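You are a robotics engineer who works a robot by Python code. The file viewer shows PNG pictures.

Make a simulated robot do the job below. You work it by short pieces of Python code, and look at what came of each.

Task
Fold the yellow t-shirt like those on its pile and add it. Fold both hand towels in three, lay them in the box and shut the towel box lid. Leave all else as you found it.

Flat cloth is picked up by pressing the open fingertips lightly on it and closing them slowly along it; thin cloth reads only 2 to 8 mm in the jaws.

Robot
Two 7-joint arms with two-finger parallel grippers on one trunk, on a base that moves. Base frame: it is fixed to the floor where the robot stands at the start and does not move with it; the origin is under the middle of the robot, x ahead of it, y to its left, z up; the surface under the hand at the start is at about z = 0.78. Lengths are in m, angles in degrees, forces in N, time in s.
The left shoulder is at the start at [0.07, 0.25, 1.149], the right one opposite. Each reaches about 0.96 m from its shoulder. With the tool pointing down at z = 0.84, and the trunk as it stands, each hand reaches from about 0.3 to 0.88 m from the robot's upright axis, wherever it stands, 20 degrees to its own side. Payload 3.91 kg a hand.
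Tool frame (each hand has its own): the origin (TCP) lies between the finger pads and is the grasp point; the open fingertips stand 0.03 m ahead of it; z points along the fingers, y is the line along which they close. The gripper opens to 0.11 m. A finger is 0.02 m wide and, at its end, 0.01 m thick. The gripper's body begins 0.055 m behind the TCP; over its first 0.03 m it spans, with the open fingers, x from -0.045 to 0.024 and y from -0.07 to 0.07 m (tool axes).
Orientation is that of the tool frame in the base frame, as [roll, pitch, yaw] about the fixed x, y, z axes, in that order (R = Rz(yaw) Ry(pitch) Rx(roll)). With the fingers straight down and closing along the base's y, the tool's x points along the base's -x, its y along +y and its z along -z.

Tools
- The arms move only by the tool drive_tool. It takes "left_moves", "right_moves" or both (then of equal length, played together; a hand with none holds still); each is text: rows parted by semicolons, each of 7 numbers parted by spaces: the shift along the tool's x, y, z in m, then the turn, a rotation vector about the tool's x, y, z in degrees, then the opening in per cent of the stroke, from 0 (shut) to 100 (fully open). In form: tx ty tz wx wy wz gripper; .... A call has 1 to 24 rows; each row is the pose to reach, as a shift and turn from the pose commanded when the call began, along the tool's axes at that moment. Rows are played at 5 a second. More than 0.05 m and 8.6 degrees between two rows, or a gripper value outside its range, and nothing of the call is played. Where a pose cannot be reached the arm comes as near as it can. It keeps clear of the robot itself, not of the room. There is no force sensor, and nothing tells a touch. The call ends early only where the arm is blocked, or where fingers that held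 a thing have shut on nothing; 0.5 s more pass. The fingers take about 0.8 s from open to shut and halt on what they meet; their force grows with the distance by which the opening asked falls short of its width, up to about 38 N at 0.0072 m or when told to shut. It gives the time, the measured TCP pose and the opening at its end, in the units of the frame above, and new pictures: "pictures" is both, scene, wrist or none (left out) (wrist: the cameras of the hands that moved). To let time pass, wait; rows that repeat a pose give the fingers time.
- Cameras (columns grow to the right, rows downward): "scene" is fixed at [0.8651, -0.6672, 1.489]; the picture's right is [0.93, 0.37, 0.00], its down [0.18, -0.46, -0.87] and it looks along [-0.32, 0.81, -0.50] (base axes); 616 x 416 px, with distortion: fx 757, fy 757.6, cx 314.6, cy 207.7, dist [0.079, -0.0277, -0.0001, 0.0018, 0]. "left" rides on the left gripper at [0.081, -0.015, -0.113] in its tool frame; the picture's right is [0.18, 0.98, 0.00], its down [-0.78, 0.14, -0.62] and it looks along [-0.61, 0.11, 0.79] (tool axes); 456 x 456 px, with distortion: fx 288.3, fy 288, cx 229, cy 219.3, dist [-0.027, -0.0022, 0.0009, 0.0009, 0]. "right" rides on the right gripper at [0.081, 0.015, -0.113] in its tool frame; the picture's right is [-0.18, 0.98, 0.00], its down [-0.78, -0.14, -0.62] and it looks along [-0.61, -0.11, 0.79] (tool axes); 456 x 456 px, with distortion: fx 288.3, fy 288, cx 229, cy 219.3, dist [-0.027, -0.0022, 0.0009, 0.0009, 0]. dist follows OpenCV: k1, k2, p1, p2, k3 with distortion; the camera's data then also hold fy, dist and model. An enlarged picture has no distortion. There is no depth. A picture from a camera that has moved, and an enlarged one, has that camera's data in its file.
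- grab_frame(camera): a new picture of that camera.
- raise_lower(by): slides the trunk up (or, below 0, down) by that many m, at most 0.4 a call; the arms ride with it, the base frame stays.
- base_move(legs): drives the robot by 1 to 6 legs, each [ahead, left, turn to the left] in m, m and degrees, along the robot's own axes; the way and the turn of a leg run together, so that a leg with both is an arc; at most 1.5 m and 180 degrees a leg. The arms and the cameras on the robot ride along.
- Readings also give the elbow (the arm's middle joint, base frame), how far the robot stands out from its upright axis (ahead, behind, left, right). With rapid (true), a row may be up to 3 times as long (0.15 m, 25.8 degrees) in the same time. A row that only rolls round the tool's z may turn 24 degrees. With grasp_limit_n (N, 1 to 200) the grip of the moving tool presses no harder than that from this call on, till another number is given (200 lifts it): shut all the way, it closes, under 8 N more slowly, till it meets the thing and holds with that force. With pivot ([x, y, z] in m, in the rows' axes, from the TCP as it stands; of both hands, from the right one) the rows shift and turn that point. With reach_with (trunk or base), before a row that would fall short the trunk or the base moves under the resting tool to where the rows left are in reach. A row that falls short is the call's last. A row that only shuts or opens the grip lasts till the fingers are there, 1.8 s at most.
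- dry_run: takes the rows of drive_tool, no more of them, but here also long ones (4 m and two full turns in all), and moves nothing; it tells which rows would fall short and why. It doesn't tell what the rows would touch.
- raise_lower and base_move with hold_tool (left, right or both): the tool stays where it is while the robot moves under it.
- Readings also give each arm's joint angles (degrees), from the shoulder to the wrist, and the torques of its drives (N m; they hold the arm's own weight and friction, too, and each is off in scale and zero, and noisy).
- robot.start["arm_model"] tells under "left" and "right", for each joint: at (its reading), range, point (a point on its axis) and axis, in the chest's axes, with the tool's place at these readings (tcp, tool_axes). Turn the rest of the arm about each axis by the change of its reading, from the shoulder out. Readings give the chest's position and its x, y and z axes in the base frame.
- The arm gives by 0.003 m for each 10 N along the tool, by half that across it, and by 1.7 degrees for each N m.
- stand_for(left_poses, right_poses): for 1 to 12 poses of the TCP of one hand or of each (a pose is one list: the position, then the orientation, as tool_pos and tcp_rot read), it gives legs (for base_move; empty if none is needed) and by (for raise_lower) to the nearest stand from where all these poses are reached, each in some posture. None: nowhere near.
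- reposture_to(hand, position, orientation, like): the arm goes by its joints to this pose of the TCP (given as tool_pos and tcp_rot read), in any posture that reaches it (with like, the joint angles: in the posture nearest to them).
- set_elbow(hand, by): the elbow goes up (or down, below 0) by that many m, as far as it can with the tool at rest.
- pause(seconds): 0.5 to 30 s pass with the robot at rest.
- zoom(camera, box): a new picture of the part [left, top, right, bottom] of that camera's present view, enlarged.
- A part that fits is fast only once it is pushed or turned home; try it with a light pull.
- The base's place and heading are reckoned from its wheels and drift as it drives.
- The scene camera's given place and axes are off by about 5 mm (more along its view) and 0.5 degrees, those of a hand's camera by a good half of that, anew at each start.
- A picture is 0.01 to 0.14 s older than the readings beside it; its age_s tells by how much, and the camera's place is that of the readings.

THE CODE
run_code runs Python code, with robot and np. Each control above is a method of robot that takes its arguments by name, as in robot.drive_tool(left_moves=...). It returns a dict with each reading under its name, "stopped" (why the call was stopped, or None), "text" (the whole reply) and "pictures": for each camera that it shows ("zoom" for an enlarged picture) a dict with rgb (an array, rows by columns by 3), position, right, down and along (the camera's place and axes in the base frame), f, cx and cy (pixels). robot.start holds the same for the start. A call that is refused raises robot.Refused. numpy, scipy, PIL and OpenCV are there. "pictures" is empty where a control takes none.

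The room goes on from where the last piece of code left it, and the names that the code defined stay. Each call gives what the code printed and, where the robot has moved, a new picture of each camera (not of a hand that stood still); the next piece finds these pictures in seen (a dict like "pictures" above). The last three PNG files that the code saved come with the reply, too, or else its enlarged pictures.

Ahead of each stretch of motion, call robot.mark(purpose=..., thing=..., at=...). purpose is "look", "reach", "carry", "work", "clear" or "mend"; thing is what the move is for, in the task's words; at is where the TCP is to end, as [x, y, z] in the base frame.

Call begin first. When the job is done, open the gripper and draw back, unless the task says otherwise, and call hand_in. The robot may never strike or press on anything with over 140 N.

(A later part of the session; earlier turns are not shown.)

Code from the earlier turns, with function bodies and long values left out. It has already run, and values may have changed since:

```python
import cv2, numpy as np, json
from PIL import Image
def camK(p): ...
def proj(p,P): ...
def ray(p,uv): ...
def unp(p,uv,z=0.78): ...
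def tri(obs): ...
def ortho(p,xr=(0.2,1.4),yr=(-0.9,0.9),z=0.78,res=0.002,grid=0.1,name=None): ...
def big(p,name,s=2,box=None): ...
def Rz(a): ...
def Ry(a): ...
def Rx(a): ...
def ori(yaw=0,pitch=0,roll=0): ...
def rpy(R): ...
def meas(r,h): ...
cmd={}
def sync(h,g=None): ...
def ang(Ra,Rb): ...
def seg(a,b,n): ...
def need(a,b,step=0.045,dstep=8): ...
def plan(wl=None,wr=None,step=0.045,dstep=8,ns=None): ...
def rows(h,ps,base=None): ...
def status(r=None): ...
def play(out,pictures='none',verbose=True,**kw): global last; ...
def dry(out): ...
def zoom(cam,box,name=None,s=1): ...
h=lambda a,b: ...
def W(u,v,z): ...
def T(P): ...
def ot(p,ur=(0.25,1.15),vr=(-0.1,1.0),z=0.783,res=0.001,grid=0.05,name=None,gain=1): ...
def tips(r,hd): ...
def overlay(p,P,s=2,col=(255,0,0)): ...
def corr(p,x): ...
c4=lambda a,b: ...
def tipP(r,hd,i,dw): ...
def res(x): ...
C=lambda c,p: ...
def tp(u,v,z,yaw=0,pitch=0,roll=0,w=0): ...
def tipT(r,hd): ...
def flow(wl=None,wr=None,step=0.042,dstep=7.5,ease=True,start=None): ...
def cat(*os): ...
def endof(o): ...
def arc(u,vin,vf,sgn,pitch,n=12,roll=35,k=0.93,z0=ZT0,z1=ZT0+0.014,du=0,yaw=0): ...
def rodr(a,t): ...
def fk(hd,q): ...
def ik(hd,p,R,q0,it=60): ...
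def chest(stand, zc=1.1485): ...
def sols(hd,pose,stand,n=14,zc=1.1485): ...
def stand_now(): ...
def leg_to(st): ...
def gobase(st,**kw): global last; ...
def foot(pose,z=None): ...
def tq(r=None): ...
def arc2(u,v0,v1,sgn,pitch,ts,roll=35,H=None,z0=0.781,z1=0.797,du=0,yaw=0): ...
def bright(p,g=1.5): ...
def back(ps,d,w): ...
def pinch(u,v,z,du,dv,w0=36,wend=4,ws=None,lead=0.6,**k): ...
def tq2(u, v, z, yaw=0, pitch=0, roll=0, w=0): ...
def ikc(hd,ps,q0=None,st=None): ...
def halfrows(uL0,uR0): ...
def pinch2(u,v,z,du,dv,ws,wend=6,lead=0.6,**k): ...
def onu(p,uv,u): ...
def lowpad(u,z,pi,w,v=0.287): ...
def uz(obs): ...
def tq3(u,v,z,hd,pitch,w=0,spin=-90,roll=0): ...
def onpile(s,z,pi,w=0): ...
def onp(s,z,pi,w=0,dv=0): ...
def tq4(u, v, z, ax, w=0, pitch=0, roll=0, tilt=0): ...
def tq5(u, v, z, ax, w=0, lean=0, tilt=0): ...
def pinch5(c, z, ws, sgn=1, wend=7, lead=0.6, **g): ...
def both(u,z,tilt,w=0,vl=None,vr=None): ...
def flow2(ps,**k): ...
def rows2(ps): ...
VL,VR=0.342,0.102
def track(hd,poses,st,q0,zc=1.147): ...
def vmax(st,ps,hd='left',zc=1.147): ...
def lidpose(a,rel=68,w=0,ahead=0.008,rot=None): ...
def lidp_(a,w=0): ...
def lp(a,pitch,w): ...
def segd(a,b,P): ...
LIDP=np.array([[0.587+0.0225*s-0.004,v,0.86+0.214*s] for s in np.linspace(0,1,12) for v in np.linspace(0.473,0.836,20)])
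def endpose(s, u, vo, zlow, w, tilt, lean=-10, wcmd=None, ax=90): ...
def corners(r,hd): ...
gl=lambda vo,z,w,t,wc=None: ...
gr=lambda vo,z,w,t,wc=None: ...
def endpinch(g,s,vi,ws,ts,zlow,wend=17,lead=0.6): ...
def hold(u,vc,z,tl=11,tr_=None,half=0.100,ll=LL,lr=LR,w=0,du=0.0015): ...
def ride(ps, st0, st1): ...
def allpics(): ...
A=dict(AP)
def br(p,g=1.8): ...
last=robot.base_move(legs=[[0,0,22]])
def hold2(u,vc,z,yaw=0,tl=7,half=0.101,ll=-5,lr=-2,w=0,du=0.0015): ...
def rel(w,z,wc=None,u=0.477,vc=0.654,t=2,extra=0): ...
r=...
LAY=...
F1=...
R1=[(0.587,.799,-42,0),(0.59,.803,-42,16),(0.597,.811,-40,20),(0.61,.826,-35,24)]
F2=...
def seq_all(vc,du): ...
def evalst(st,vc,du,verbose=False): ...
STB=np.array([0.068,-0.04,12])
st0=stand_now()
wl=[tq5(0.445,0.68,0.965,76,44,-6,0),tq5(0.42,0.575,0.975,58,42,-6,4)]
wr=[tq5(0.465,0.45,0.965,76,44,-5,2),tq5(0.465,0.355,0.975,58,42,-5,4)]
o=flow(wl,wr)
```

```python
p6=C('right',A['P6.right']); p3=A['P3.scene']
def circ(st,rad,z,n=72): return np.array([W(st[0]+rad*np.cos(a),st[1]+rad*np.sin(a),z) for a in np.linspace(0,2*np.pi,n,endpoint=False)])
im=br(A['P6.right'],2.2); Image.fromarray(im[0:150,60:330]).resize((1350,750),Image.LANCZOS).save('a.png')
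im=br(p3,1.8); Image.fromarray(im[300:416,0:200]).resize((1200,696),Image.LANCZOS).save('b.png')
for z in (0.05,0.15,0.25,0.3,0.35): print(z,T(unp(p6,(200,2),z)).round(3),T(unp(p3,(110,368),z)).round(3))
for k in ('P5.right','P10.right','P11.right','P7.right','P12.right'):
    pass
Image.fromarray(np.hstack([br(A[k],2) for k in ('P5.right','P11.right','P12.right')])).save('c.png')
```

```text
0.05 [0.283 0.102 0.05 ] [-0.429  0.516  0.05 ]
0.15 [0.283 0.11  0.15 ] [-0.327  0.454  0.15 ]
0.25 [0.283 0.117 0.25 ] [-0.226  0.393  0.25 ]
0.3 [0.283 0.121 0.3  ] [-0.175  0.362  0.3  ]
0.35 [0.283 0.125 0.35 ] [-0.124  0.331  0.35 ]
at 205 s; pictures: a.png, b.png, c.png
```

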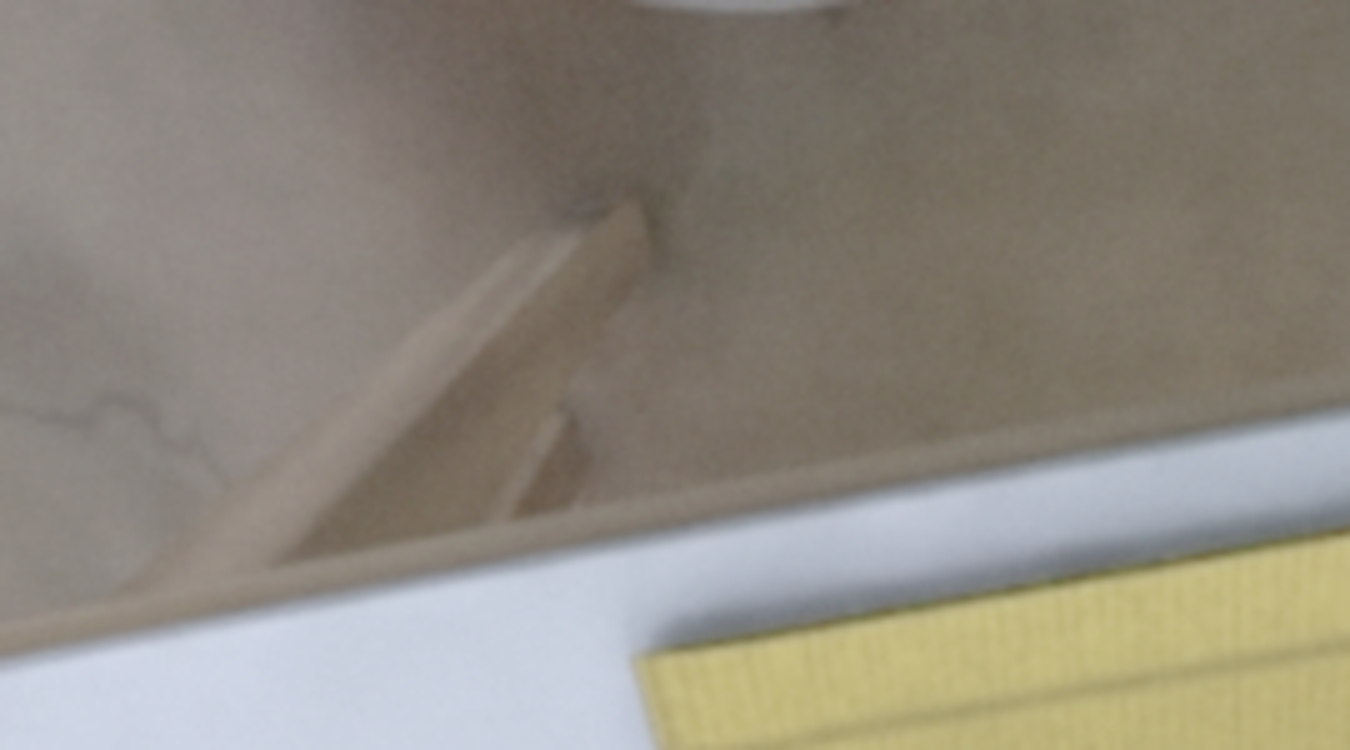

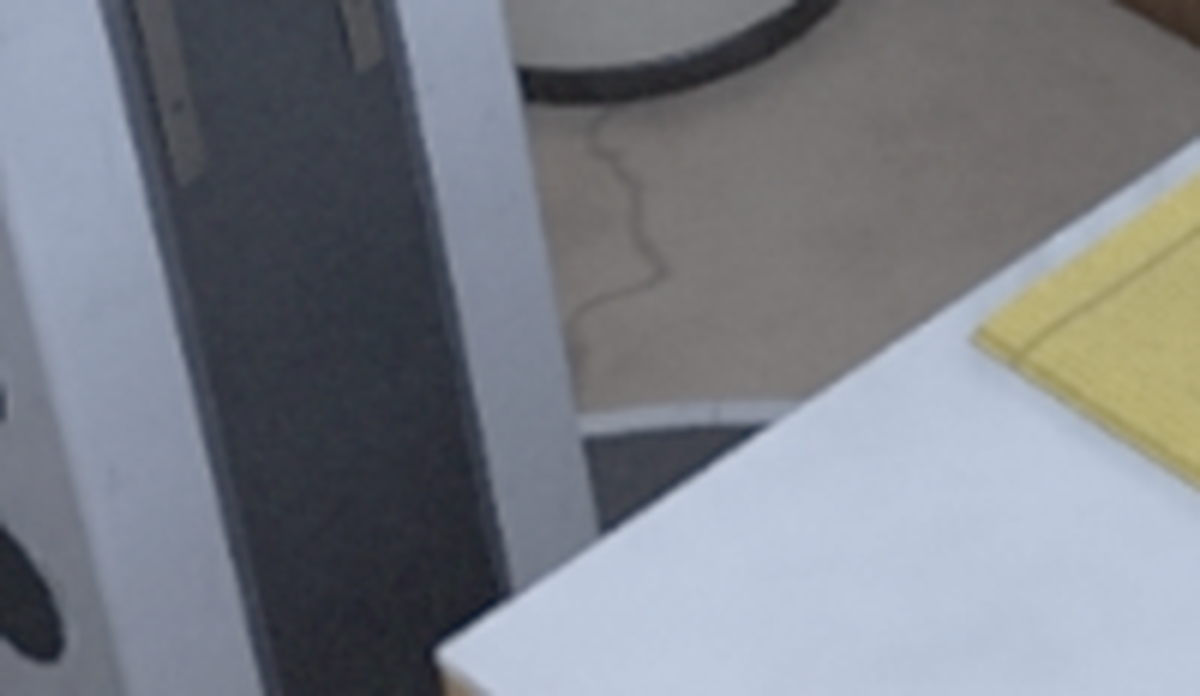

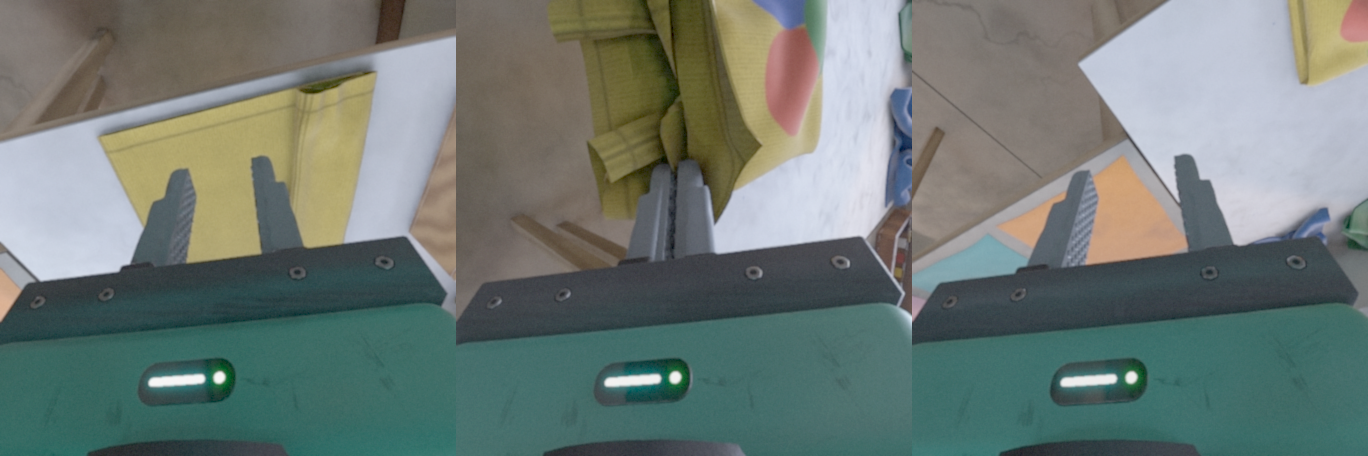

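```python
STB=np.array([0.058,-0.04,12]); print(evalst(STB,0.175,0.03))
def leg_between(a,b):
    th=np.radians((a[2]+b[2])/2); d=np.array(b[:2])-np.array(a[:2]); dth=np.radians(b[2]-a[2]); k=(dth/2)/np.sin(dth/2) if abs(dth)>1e-6 else 1
    return [round(float(k*(d[0]*np.cos(th)+d[1]*np.sin(th))),4),round(float(k*(-d[0]*np.sin(th)+d[1]*np.cos(th))),4),round(float(b[2]-a[2]),2)]
print(leg_between(st0,STB),leg_to(STB))
mid=np.array([0.056,0.065,21.5]); print(leg_between(st0,mid),leg_between(mid,STB))
```

```text
{'left': (np.float64(0.0003), 2, np.float64(0.116), 16, array([   9.,   38., -105.]), array([ 55., 129., -39.])), 'right': (np.float64(0.0003), 2, np.float64(0.418), 14, array([-13.,  39.,  37.]), array([ 15., 120.,  90.]))}
[-0.0721, -0.1542, -14.9] [-0.0721, -0.1541, -14.9]
[-0.0432, -0.0507, -5.4] [-0.0284, -0.1012, -9.5]
at 205 s; pictures: none, as the robot has not moved
```

```python
robot.mark(purpose='reach',thing='blue hand towel',at=list(tq5(0.808,0.217,0.78,-5,40,-10,3)[0]))
r=play(o)
last=robot.base_move(legs=[leg_between(st0,mid),leg_between(mid,STB)])
gl_,gr_=cmd['left'][2],cmd['right'][2]
sync('left');sync('right'); status(); tq(); print(stand_now())
S=last['pictures']['scene']
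Lp=robot.grab_frame(camera='left')['pictures']['left']; Rp=robot.grab_frame(camera='right')['pictures']['right']
Image.fromarray(np.hstack([br(Lp,1.3),br(Rp,1.3)])).resize((1824,912),Image.LANCZOS).save('a.png')
```

```text
left pos [0.5718 0.4214 1.0045] err [ 0.5  0.3 -0.3] angerr 0.2 w 0.0429 elb [0.3079, 0.7058, 1.2481] q [115.6, 54.8, -113.0, 120.9, 97.0, -75.6, 4.2]
right pos [0.5485 0.1976 1.0044] err [ 0.9  0.1 -0.4] angerr 0.2 w 0.0426 elb [0.5657, -0.1359, 1.346] q [121.1, 10.8, -112.9, 113.7, -73.1, 67.2, -27.2]
t 207.4 base [0.1103, 0.1001, 9.2] chest [0.1129, 0.1018, 1.1481] stopped None
left pos [0.5727 0.1344 1.0043] err [0. 0. 0.] angerr 0.0 w 0.0429 elb [0.391, 0.477, 1.2478] q [115.6, 54.8, -113.0, 120.8, 96.9, -75.5, 4.2]
right pos [ 0.4916 -0.0762  1.0047] err [0. 0. 0.] angerr 0.0 w 0.0426 elb [0.4231, -0.403, 1.3461] q [121.1, 10.8, -112.9, 113.8, -73.0, 67.2, -27.2]
t 209.8 base [0.0431, -0.0585, -5.9] chest [0.0464, -0.0555, 1.148] stopped None
tips [0.5084 0.3013 0.9745] [0.4949 0.0764 0.9749] tq [17.23, -4.4, 9.29, -1.56] [21.26, 1.5, 9.07, -3.13]
[ 0.0588 -0.0426 11.8   ]
at 210 s; pictures: scene, right, left, a.png
```

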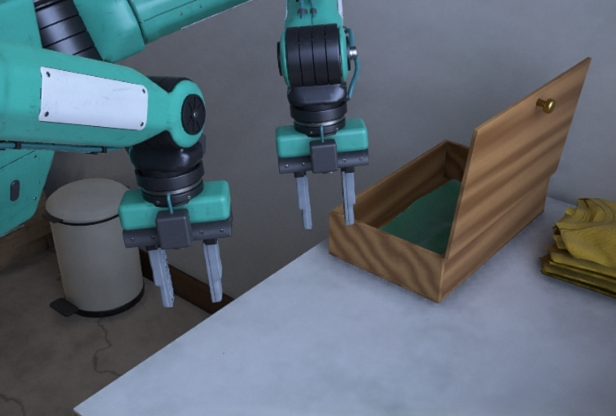

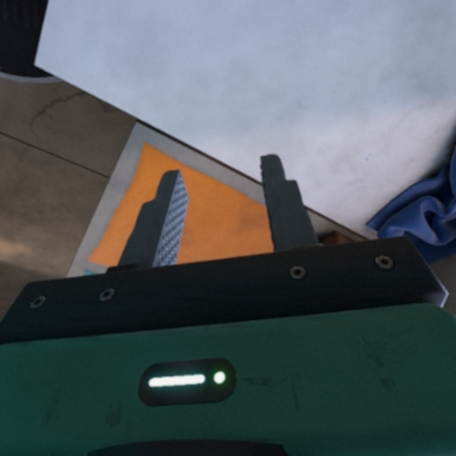

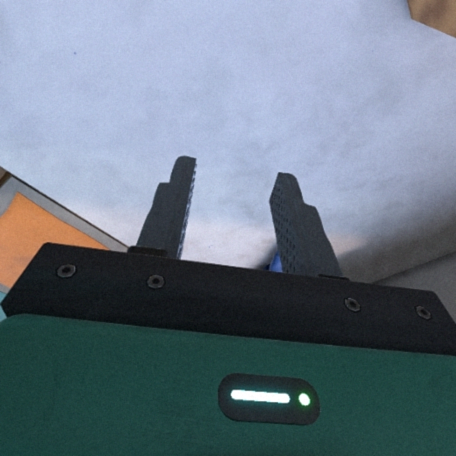

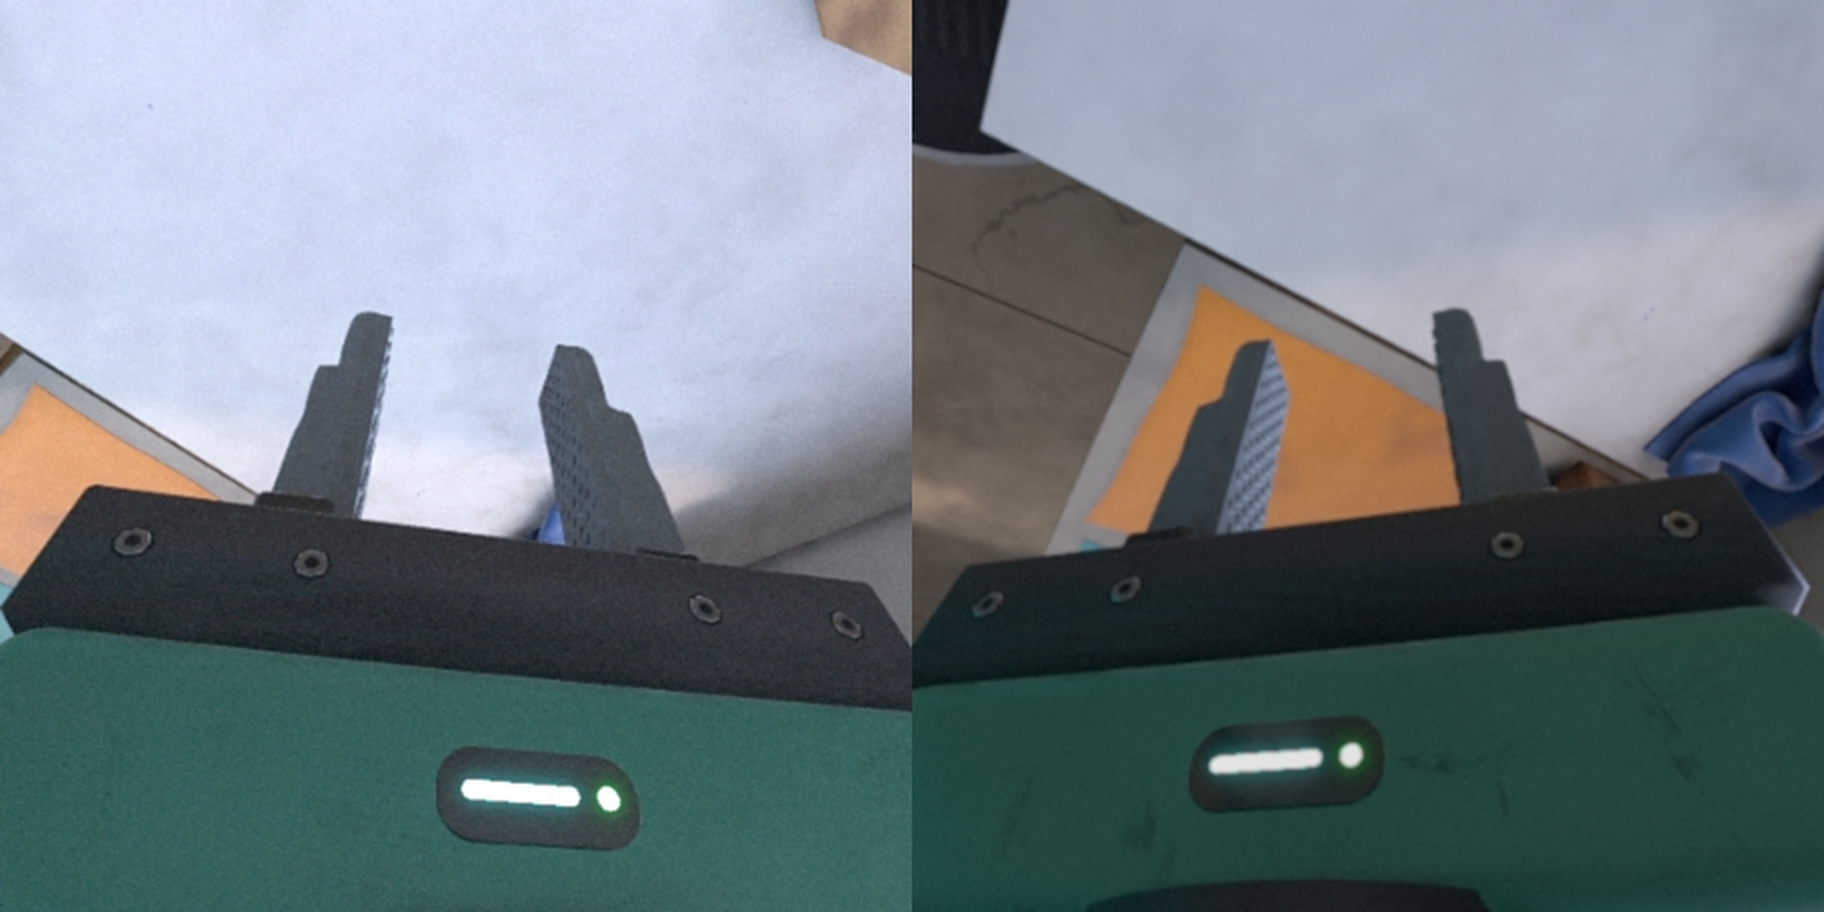

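```python
Rb0=C('right',Rp); Lb0=C('left',Lp)
print('table corner',T(unp(Rb0,h(69,130),0.779)).round(4),'B2',T(unp(Rb0,h(731,447),0.783)).round(4),'box corner',T(unp(Lb0,h(823,38),0.779)).round(4))
wl=[tq5(0.63,0.265,0.96,24,42,-7,7),tq5(0.74,0.238,0.915,6,42,-10,6),tq5(0.785,0.225,0.865,0,42,-10,4)]
wr=[tq5(0.63,0.058,0.96,30,42,-3,7),tq5(0.75,0.042,0.915,17,40,0,6),tq5(0.80,0.034,0.865,12,40,0,4)]
o=flow(wl,wr); rr=dry(o)
print([round(segd(t[2],t[3],LIDP),3) for t in track('left',o['left'],stand_now(),last['left_joint angles'])])
if 'every' in rr['text']:
    r=play(o,pictures='both'); tq(r)
    Pb1=dict(r['pictures'])
    Image.fromarray(np.hstack([br(Pb1['left'],1.4),br(Pb1['right'],1.4)])).resize((1824,912),Image.LANCZOS).save('a.png')
    ot(C('left',Pb1['left']),(0.74,0.96),(0.08,0.30),0.785,0.0003,0.02,'l_o.png',1.4)
    ot(C('right',Pb1['right']),(0.74,0.96),(-0.06,0.16),0.783,0.0003,0.02,'r_o.png',1.4)
```

```text
table corner [ 0.338 -0.007  0.779] B2 [0.8334 0.0163 0.783 ] box corner [0.5838 0.4749 0.779 ]
10 rows: every row is in reach
[np.float64(0.232), np.float64(0.22), np.float64(0.209), np.float64(0.197), np.float64(0.184), np.float64(0.169), np.float64(0.156), np.float64(0.146), np.float64(0.142), np.float64(0.143)]
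left pos [ 0.8159 -0.0191  0.8951] err [ 0.1 -0.4  0.6] angerr 0.2 w 0.0429 elb [0.531, 0.254, 1.1522] q [91.2, 18.4, -104.0, 57.3, 105.9, -71.2, -65.7]
right pos [ 0.7699 -0.2099  0.8954] err [-0.5  0.7  0.5] angerr 0.2 w 0.0395 elb [0.4692, -0.418, 1.2061] q [99.7, 12.2, -119.5, 63.7, -71.4, 67.4, -43.5]
t 213.0 base [0.0431, -0.0584, -5.9] chest [0.048, -0.0573, 1.1483] stopped None
tips [0.7851 0.2247 0.8656] [0.7992 0.0346 0.8655] tq [29.61, 0.71, 8.5, -1.21] [30.41, 0.0, 8.84, -2.87]
at 213 s; pictures: scene, right, left, a.png, l_o.png, r_o.png
```

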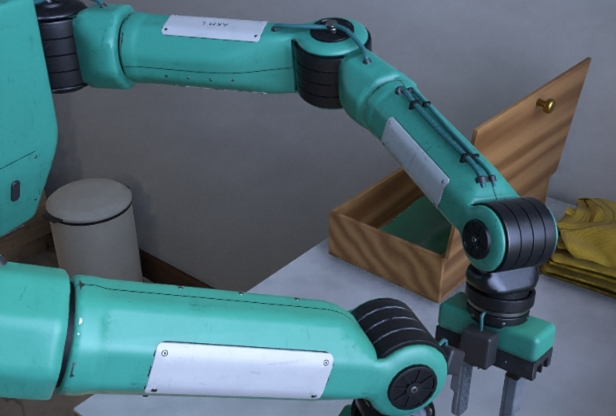

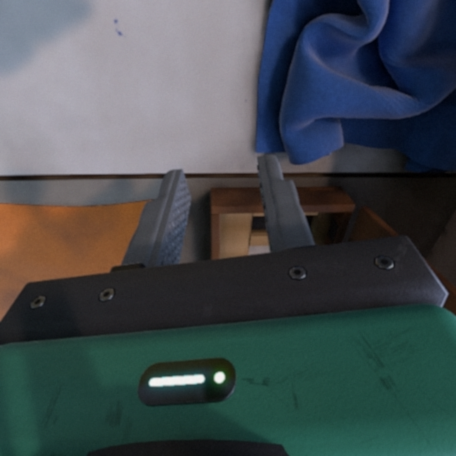

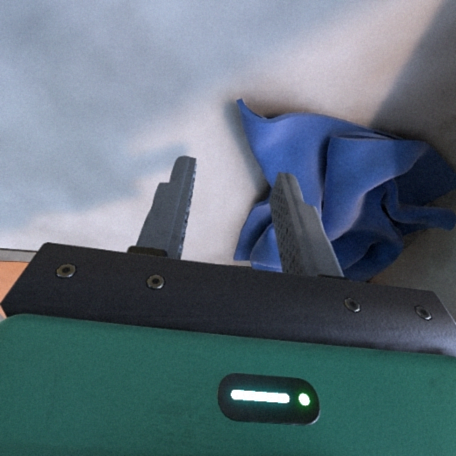

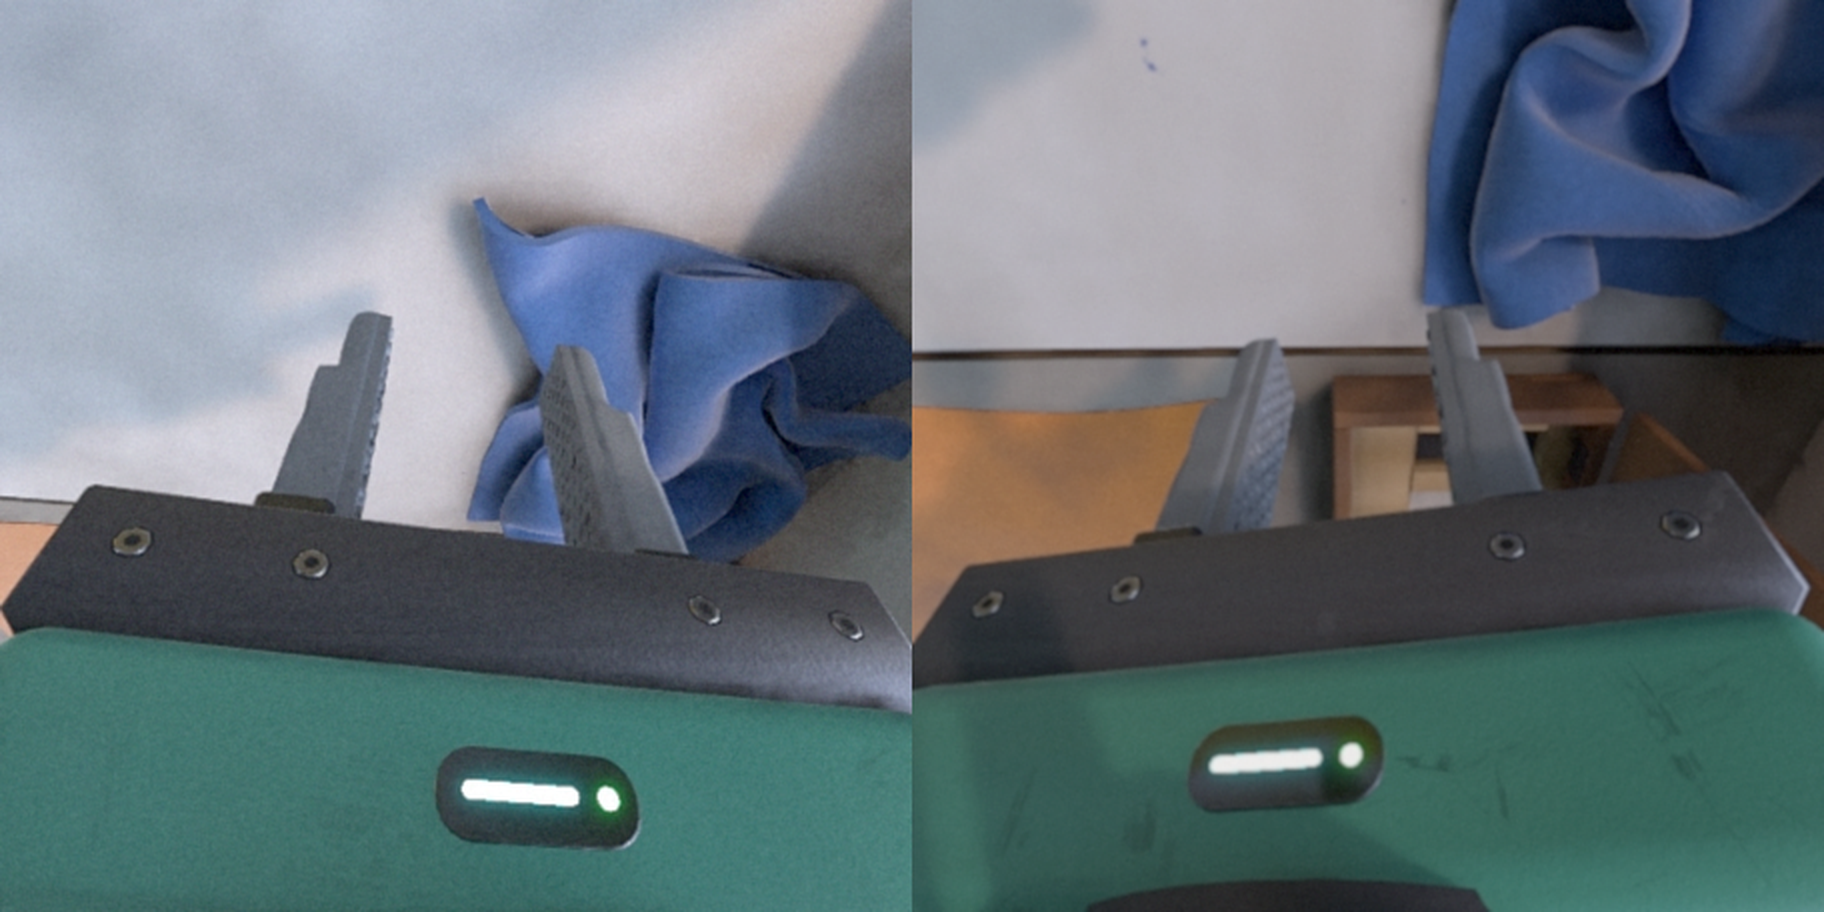

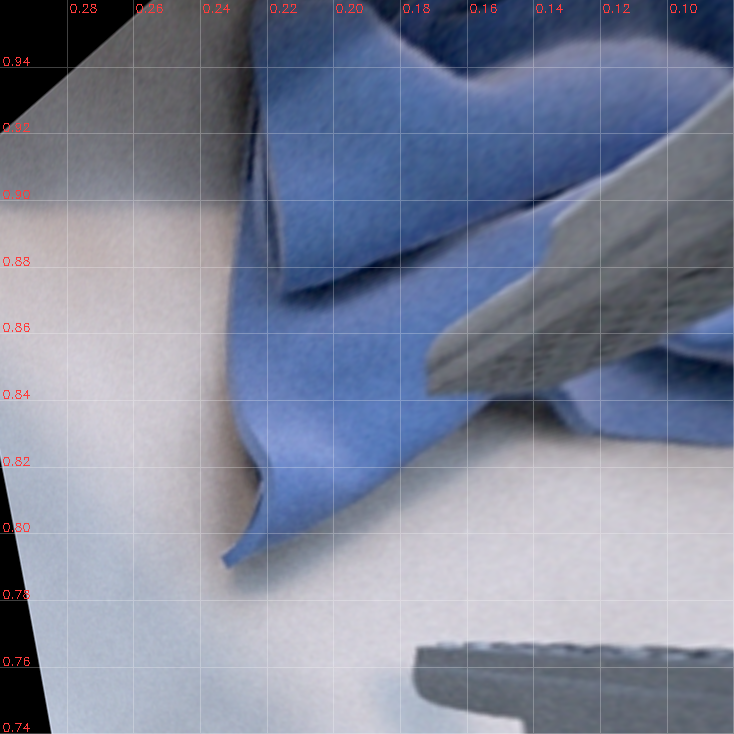

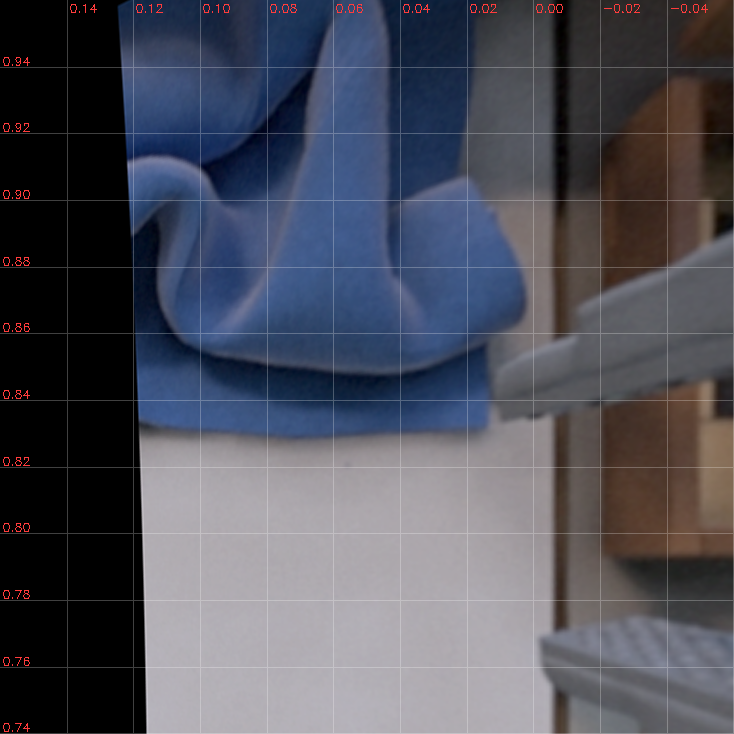

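```python
gL=dict(ax=5,lean=-6,tilt=3); gR=dict(ax=8,lean=0,tilt=3)
cL=(0.8105,0.2165); cR=(0.8445,0.033)
wl=[tq5(0.802,0.219,0.835,w=44,**gL),tq5(0.809,0.217,0.808,w=44,**gL),tq5(*cL,0.797,w=44,**gL),tq5(*cL,0.79,w=44,**gL),tq5(*cL,0.785,w=44,**gL),tq5(*cL,0.782,w=44,**gL),tq5(*cL,0.780,w=44,**gL)]
wr=[tq5(0.806,0.030,0.835,w=36,**gR),tq5(0.810,0.029,0.806,w=36,**gR),tq5(0.8125,0.029,0.79,w=36,**gR),tq5(0.819,0.030,0.7865,w=36,**gR),tq5(0.829,0.031,0.786,w=36,**gR),tq5(0.838,0.032,0.786,w=36,**gR),tq5(*cR,0.7855,w=36,**gR)]
o={'left':wl,'right':wr}; rr=dry(o)
if 'every' in rr['text']:
    r=play(o,pictures='both'); tq(r)
    Pb2=dict(r['pictures'])
    Image.fromarray(np.hstack([br(Pb2['left'],1.4),br(Pb2['right'],1.4)])).resize((1824,912),Image.LANCZOS).save('a.png')
    z=zoom('right',[140,90,320,270]); Image.fromarray(br(z,1.6)).resize((912,912),Image.LANCZOS).save('z.png')
```

```text
7 rows: every row is in reach
left pos [ 0.8377 -0.0371  0.8114] err [ 0.6 -0.3  1.6] angerr 0.1 w 0.0429 elb [0.5351, 0.189, 1.1038] q [84.9, 8.9, -108.0, 42.0, 105.0, -68.3, -65.9]
right pos [ 0.8131 -0.2254  0.8158] err [ 0.1 -0.3  0.3] angerr 0.4 w 0.0357 elb [0.4819, -0.374, 1.1331] q [89.5, 5.6, -119.9, 43.7, -69.6, 66.7, -51.4]
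t 214.8 base [0.0431, -0.0584, -5.9] chest [0.0477, -0.0573, 1.1455] stopped None
tips [0.8111 0.2164 0.7816] [0.8447 0.0328 0.7858] tq [28.51, 0.47, 5.58, -1.27] [31.38, 0.01, 6.47, -2.69]
at 215 s; pictures: scene, right, left, a.png, z.png
```

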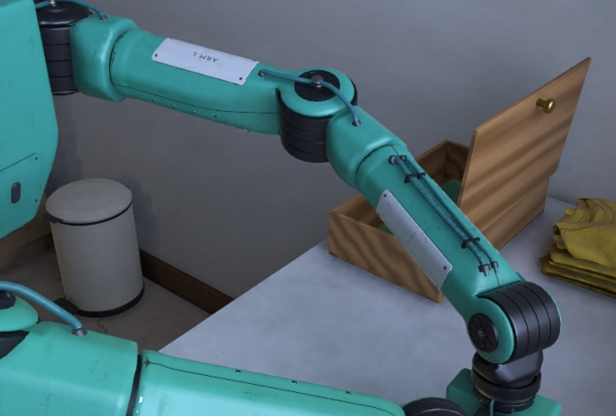

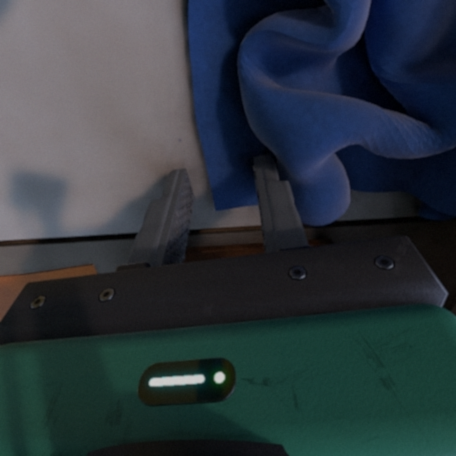

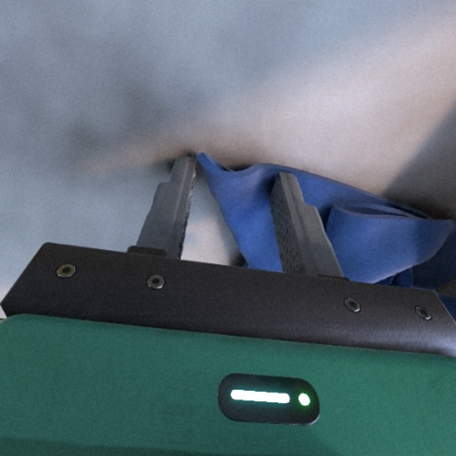

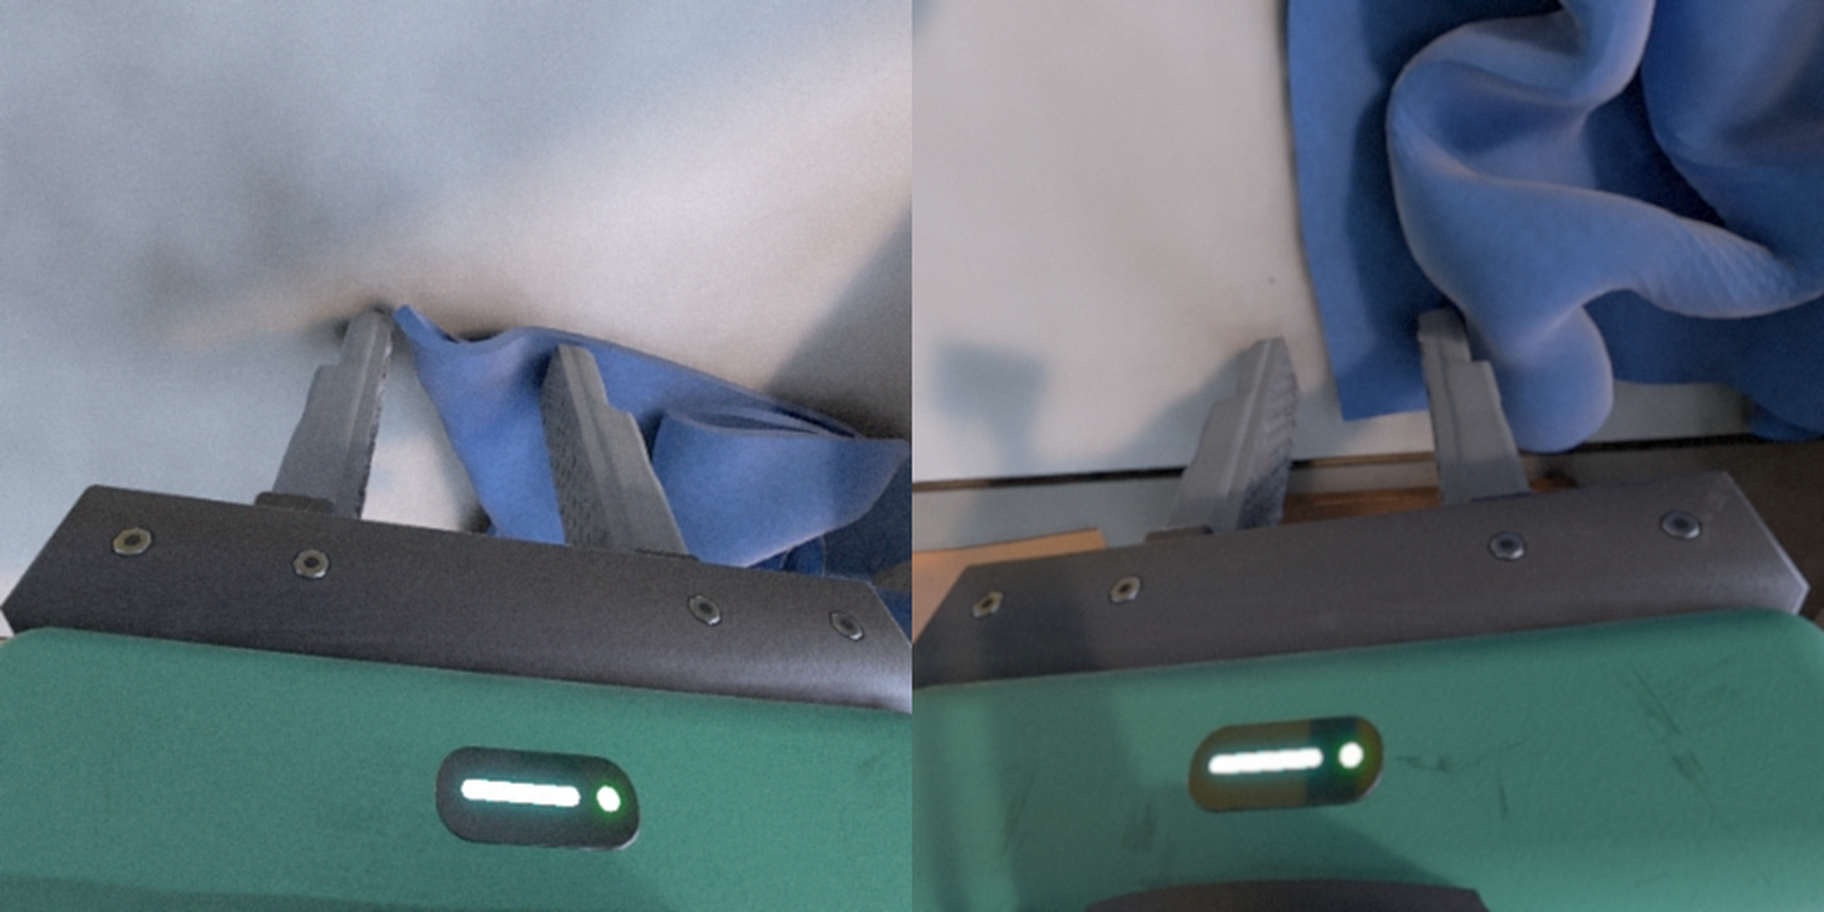

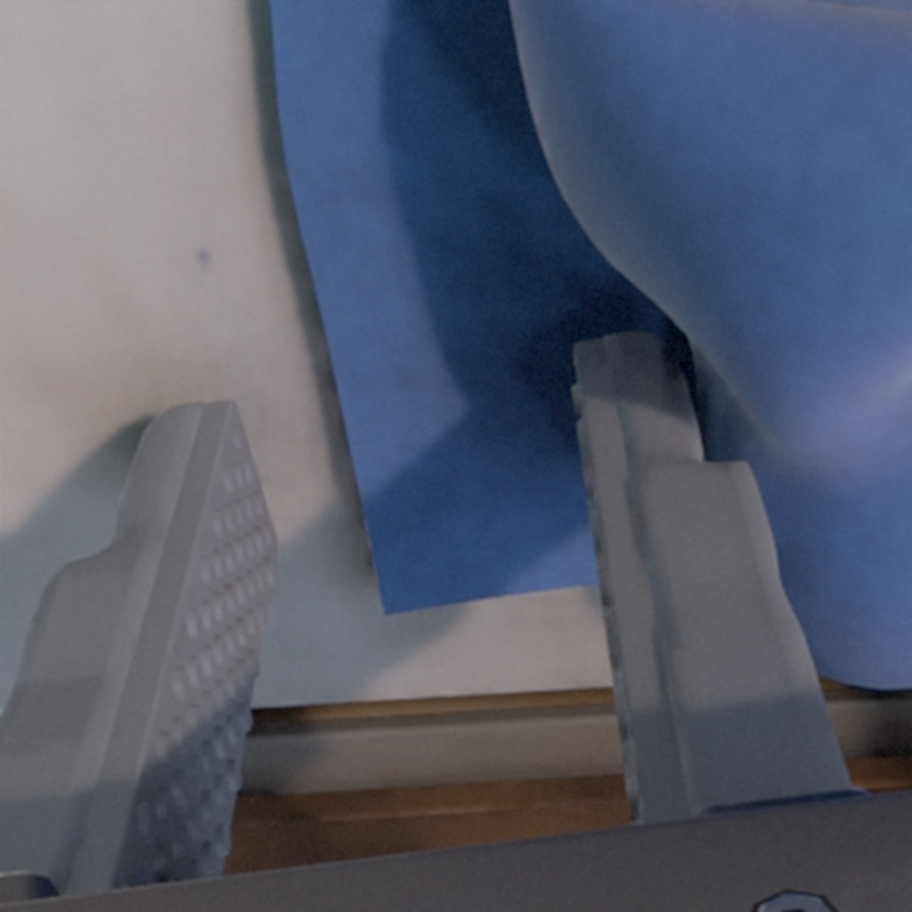

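```python
cR=(0.849,0.032)
wl=[tq5(*cL,0.7795,w=44,**gL)]+pinch5(cL,0.7787,[44,37,30,23,16,8,0],1,**gL)
wr=[tq5(*cR,0.784,w=36,**gR)]+pinch5(cR,0.7778,[36,31,25,19,14,7,0],1,**gR)
o={'left':wl,'right':wr}; rr=dry(o)
if 'every' in rr['text']:
    r=play(o,pictures='both'); tq(r)
    Pb3=dict(r['pictures'])
    Image.fromarray(np.hstack([br(Pb3['left'],1.4),br(Pb3['right'],1.6)])).resize((1824,912),Image.LANCZOS).save('a.png')
```

```text
9 rows: every row is in reach
left pos [ 0.8551 -0.0407  0.8118] err [-0.1  0.1  3.3] angerr 0.0 w 0.0084 elb [0.5321, 0.1571, 1.093] q [83.3, 4.4, -106.4, 31.7, 105.8, -70.5, -71.5]
right pos [ 0.8315 -0.2293  0.8109] err [0.2 0.5 3.1] angerr 0.3 w 0.0027 elb [0.484, -0.3489, 1.1131] q [86.6, 2.0, -118.7, 33.4, -68.7, 68.8, -56.9]
t 221.9 base [0.0431, -0.0584, -5.9] chest [0.0467, -0.0573, 1.1456] stopped None
tips [0.8288 0.2182 0.782 ] [0.8634 0.0347 0.7809] tq [27.53, -0.4, 4.03, -1.42] [28.96, 0.04, 3.81, -2.66]
at 222 s; pictures: scene, right, left, a.png
```

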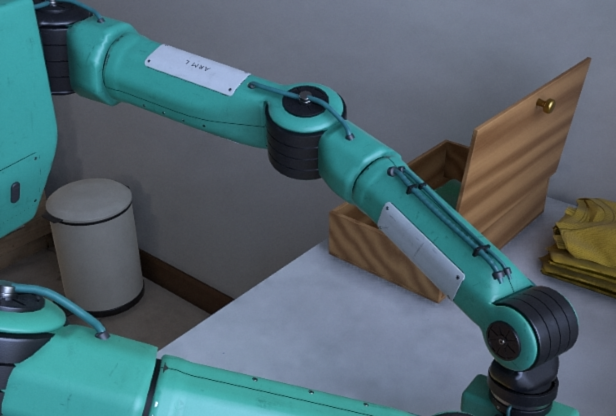

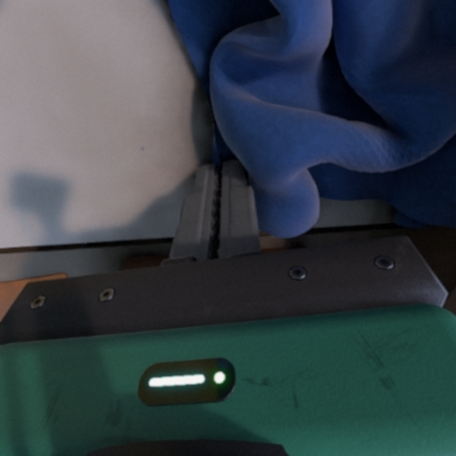

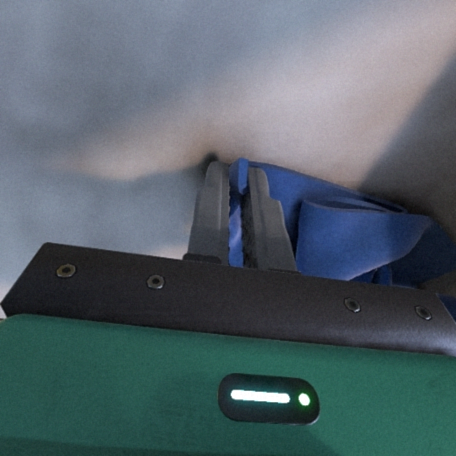

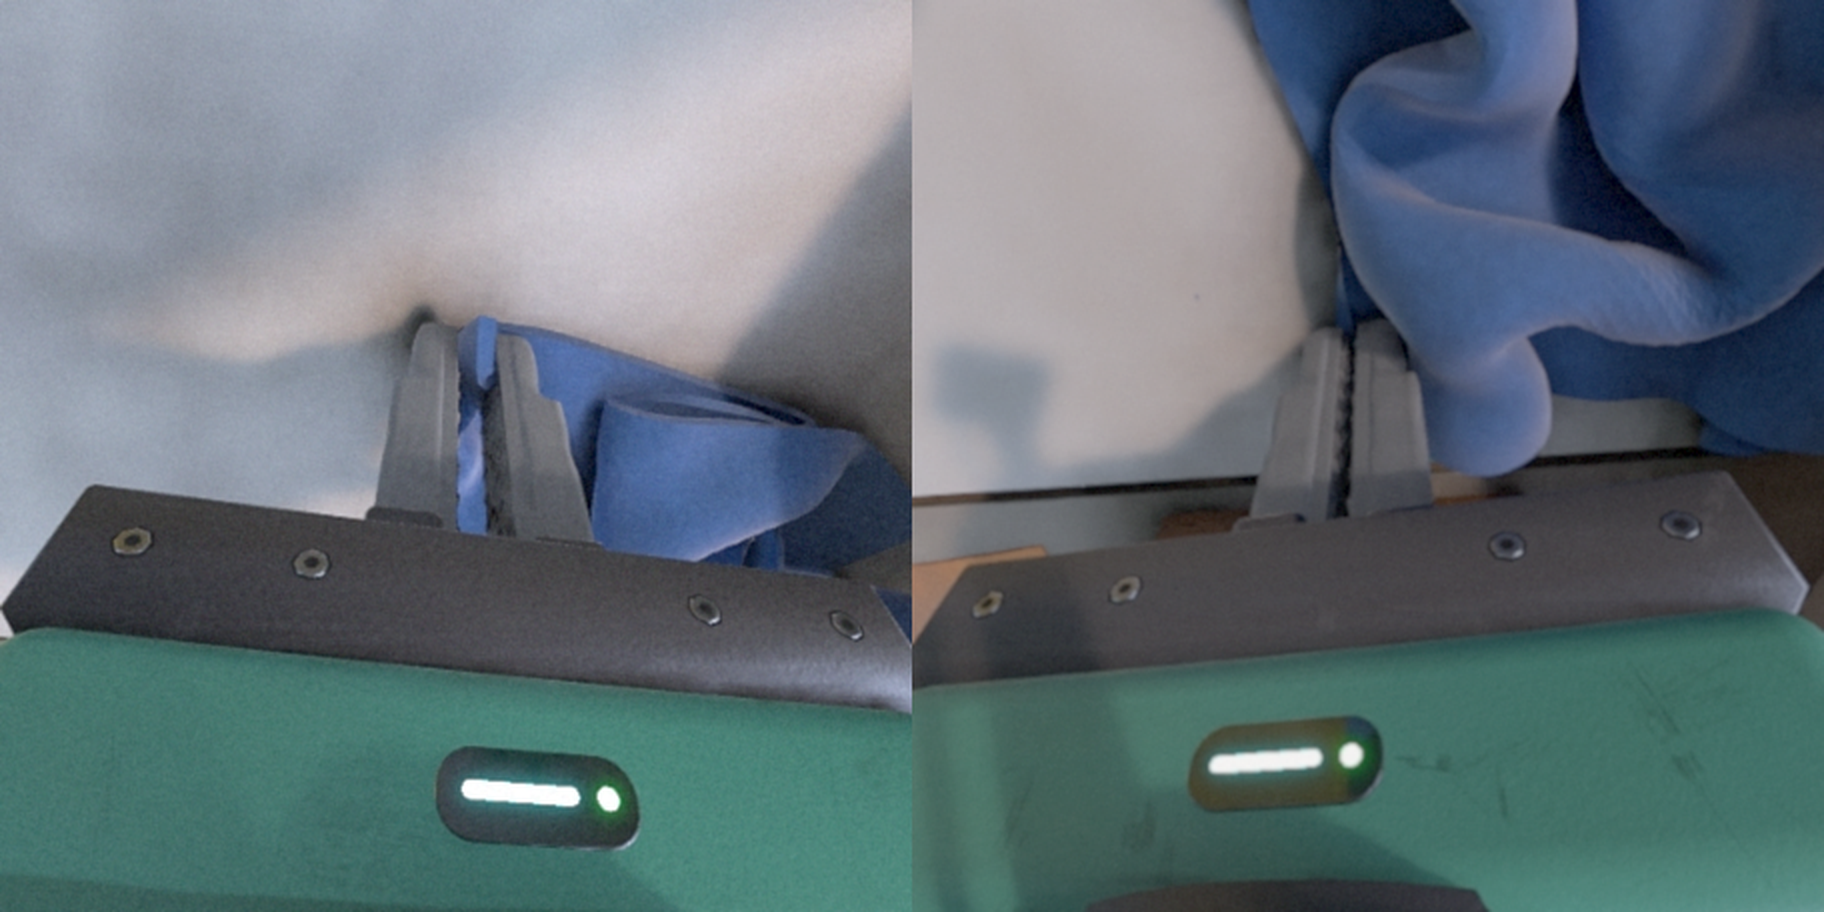

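```python
z=zoom('right',[165,100,275,210]); Image.fromarray(br(z,2.2)).resize((912,912),Image.LANCZOS).save('z.png')
z=zoom('left',[180,120,300,240]); Image.fromarray(br(z,1.6)).resize((912,912),Image.LANCZOS).save('z2.png')
```

```text
at 222 s; pictures: z.png, z2.png
```

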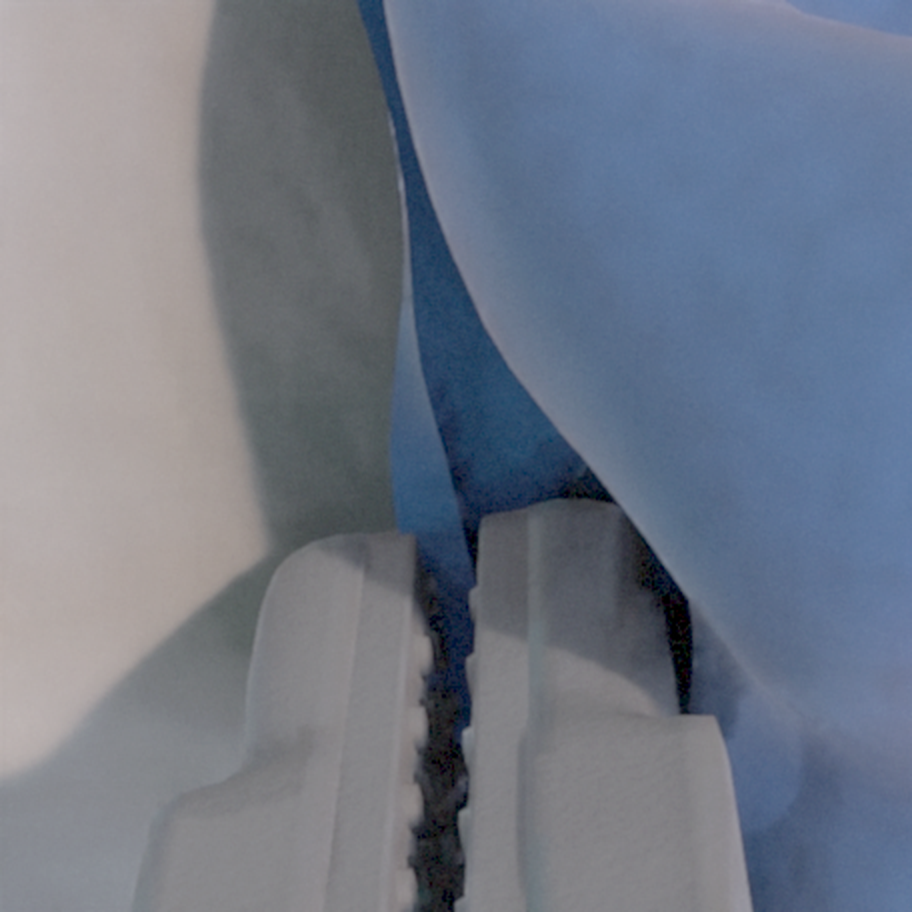

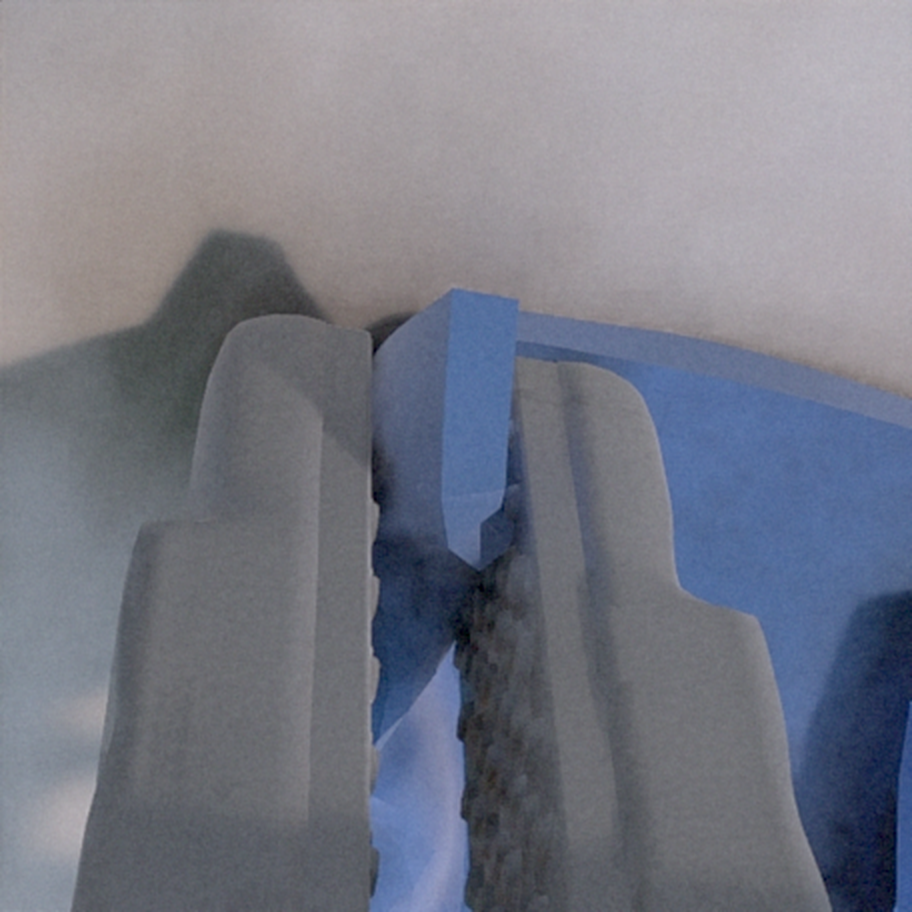

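```python
wl=[tq5(0.818,0.224,0.82,4,0,-6,6),tq5(0.78,0.255,0.93,2,0,-4,14),tq5(0.735,0.29,1.10,0,0,0,23),tq5(0.71,0.293,1.28,0,0,0,30)]
wr=[tq5(0.845,0.040,0.82,7,0,0,6),tq5(0.79,0.060,0.93,4,0,0,14),tq5(0.735,0.078,1.10,1,0,0,23),tq5(0.71,0.071,1.28,0,0,0,30)]
o=flow(wl,wr,step=0.04); rr=dry(o)
print([round(float(segd(t[2],t[3],LIDP)),3) for t in track('left',o['left'],stand_now(),last['left_joint angles'])])
if 'every' in rr['text']:
    robot.mark(purpose='work',thing='blue hand towel',at=list(o['left'][-1][0]))
    r=play(o,pictures='both'); tq(r)
    Pb4=dict(r['pictures'])
    Image.fromarray(np.hstack([br(Pb4['left'],1.4),br(Pb4['right'],1.4)])).resize((1824,912),Image.LANCZOS).save('a.png')
    big(Pb4['scene'],'s.png',2)
```

```text
15 rows: every row is in reach
[0.176, 0.157, 0.15, 0.152, 0.161, 0.176, 0.194, 0.216, 0.24, 0.266, 0.293, 0.319, 0.345, 0.37, 0.382]
left pos [0.7513 0.0677 1.3066] err [ 0.1 -0.1  0.6] angerr 0.1 w 0.0049 elb [0.4281, 0.3651, 1.3559] q [128.0, 34.1, -99.9, 79.4, 102.1, -82.0, -56.5]
right pos [ 0.6834 -0.1434  1.3066] err [-0.3  0.3  0.6] angerr 0.2 w 0.0027 elb [0.3449, -0.3948, 1.443] q [139.2, 10.7, -113.3, 76.8, -69.1, 81.6, -19.7]
t 225.5 base [0.0431, -0.0584, -5.9] chest [0.047, -0.0566, 1.1479] stopped None
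tips [0.7101 0.2929 1.2806] [0.7096 0.0712 1.2806] tq [23.29, -2.18, 8.95, -4.15] [22.37, 2.64, 6.3, -6.26]
at 226 s; pictures: scene, right, left, a.png, s.png
```

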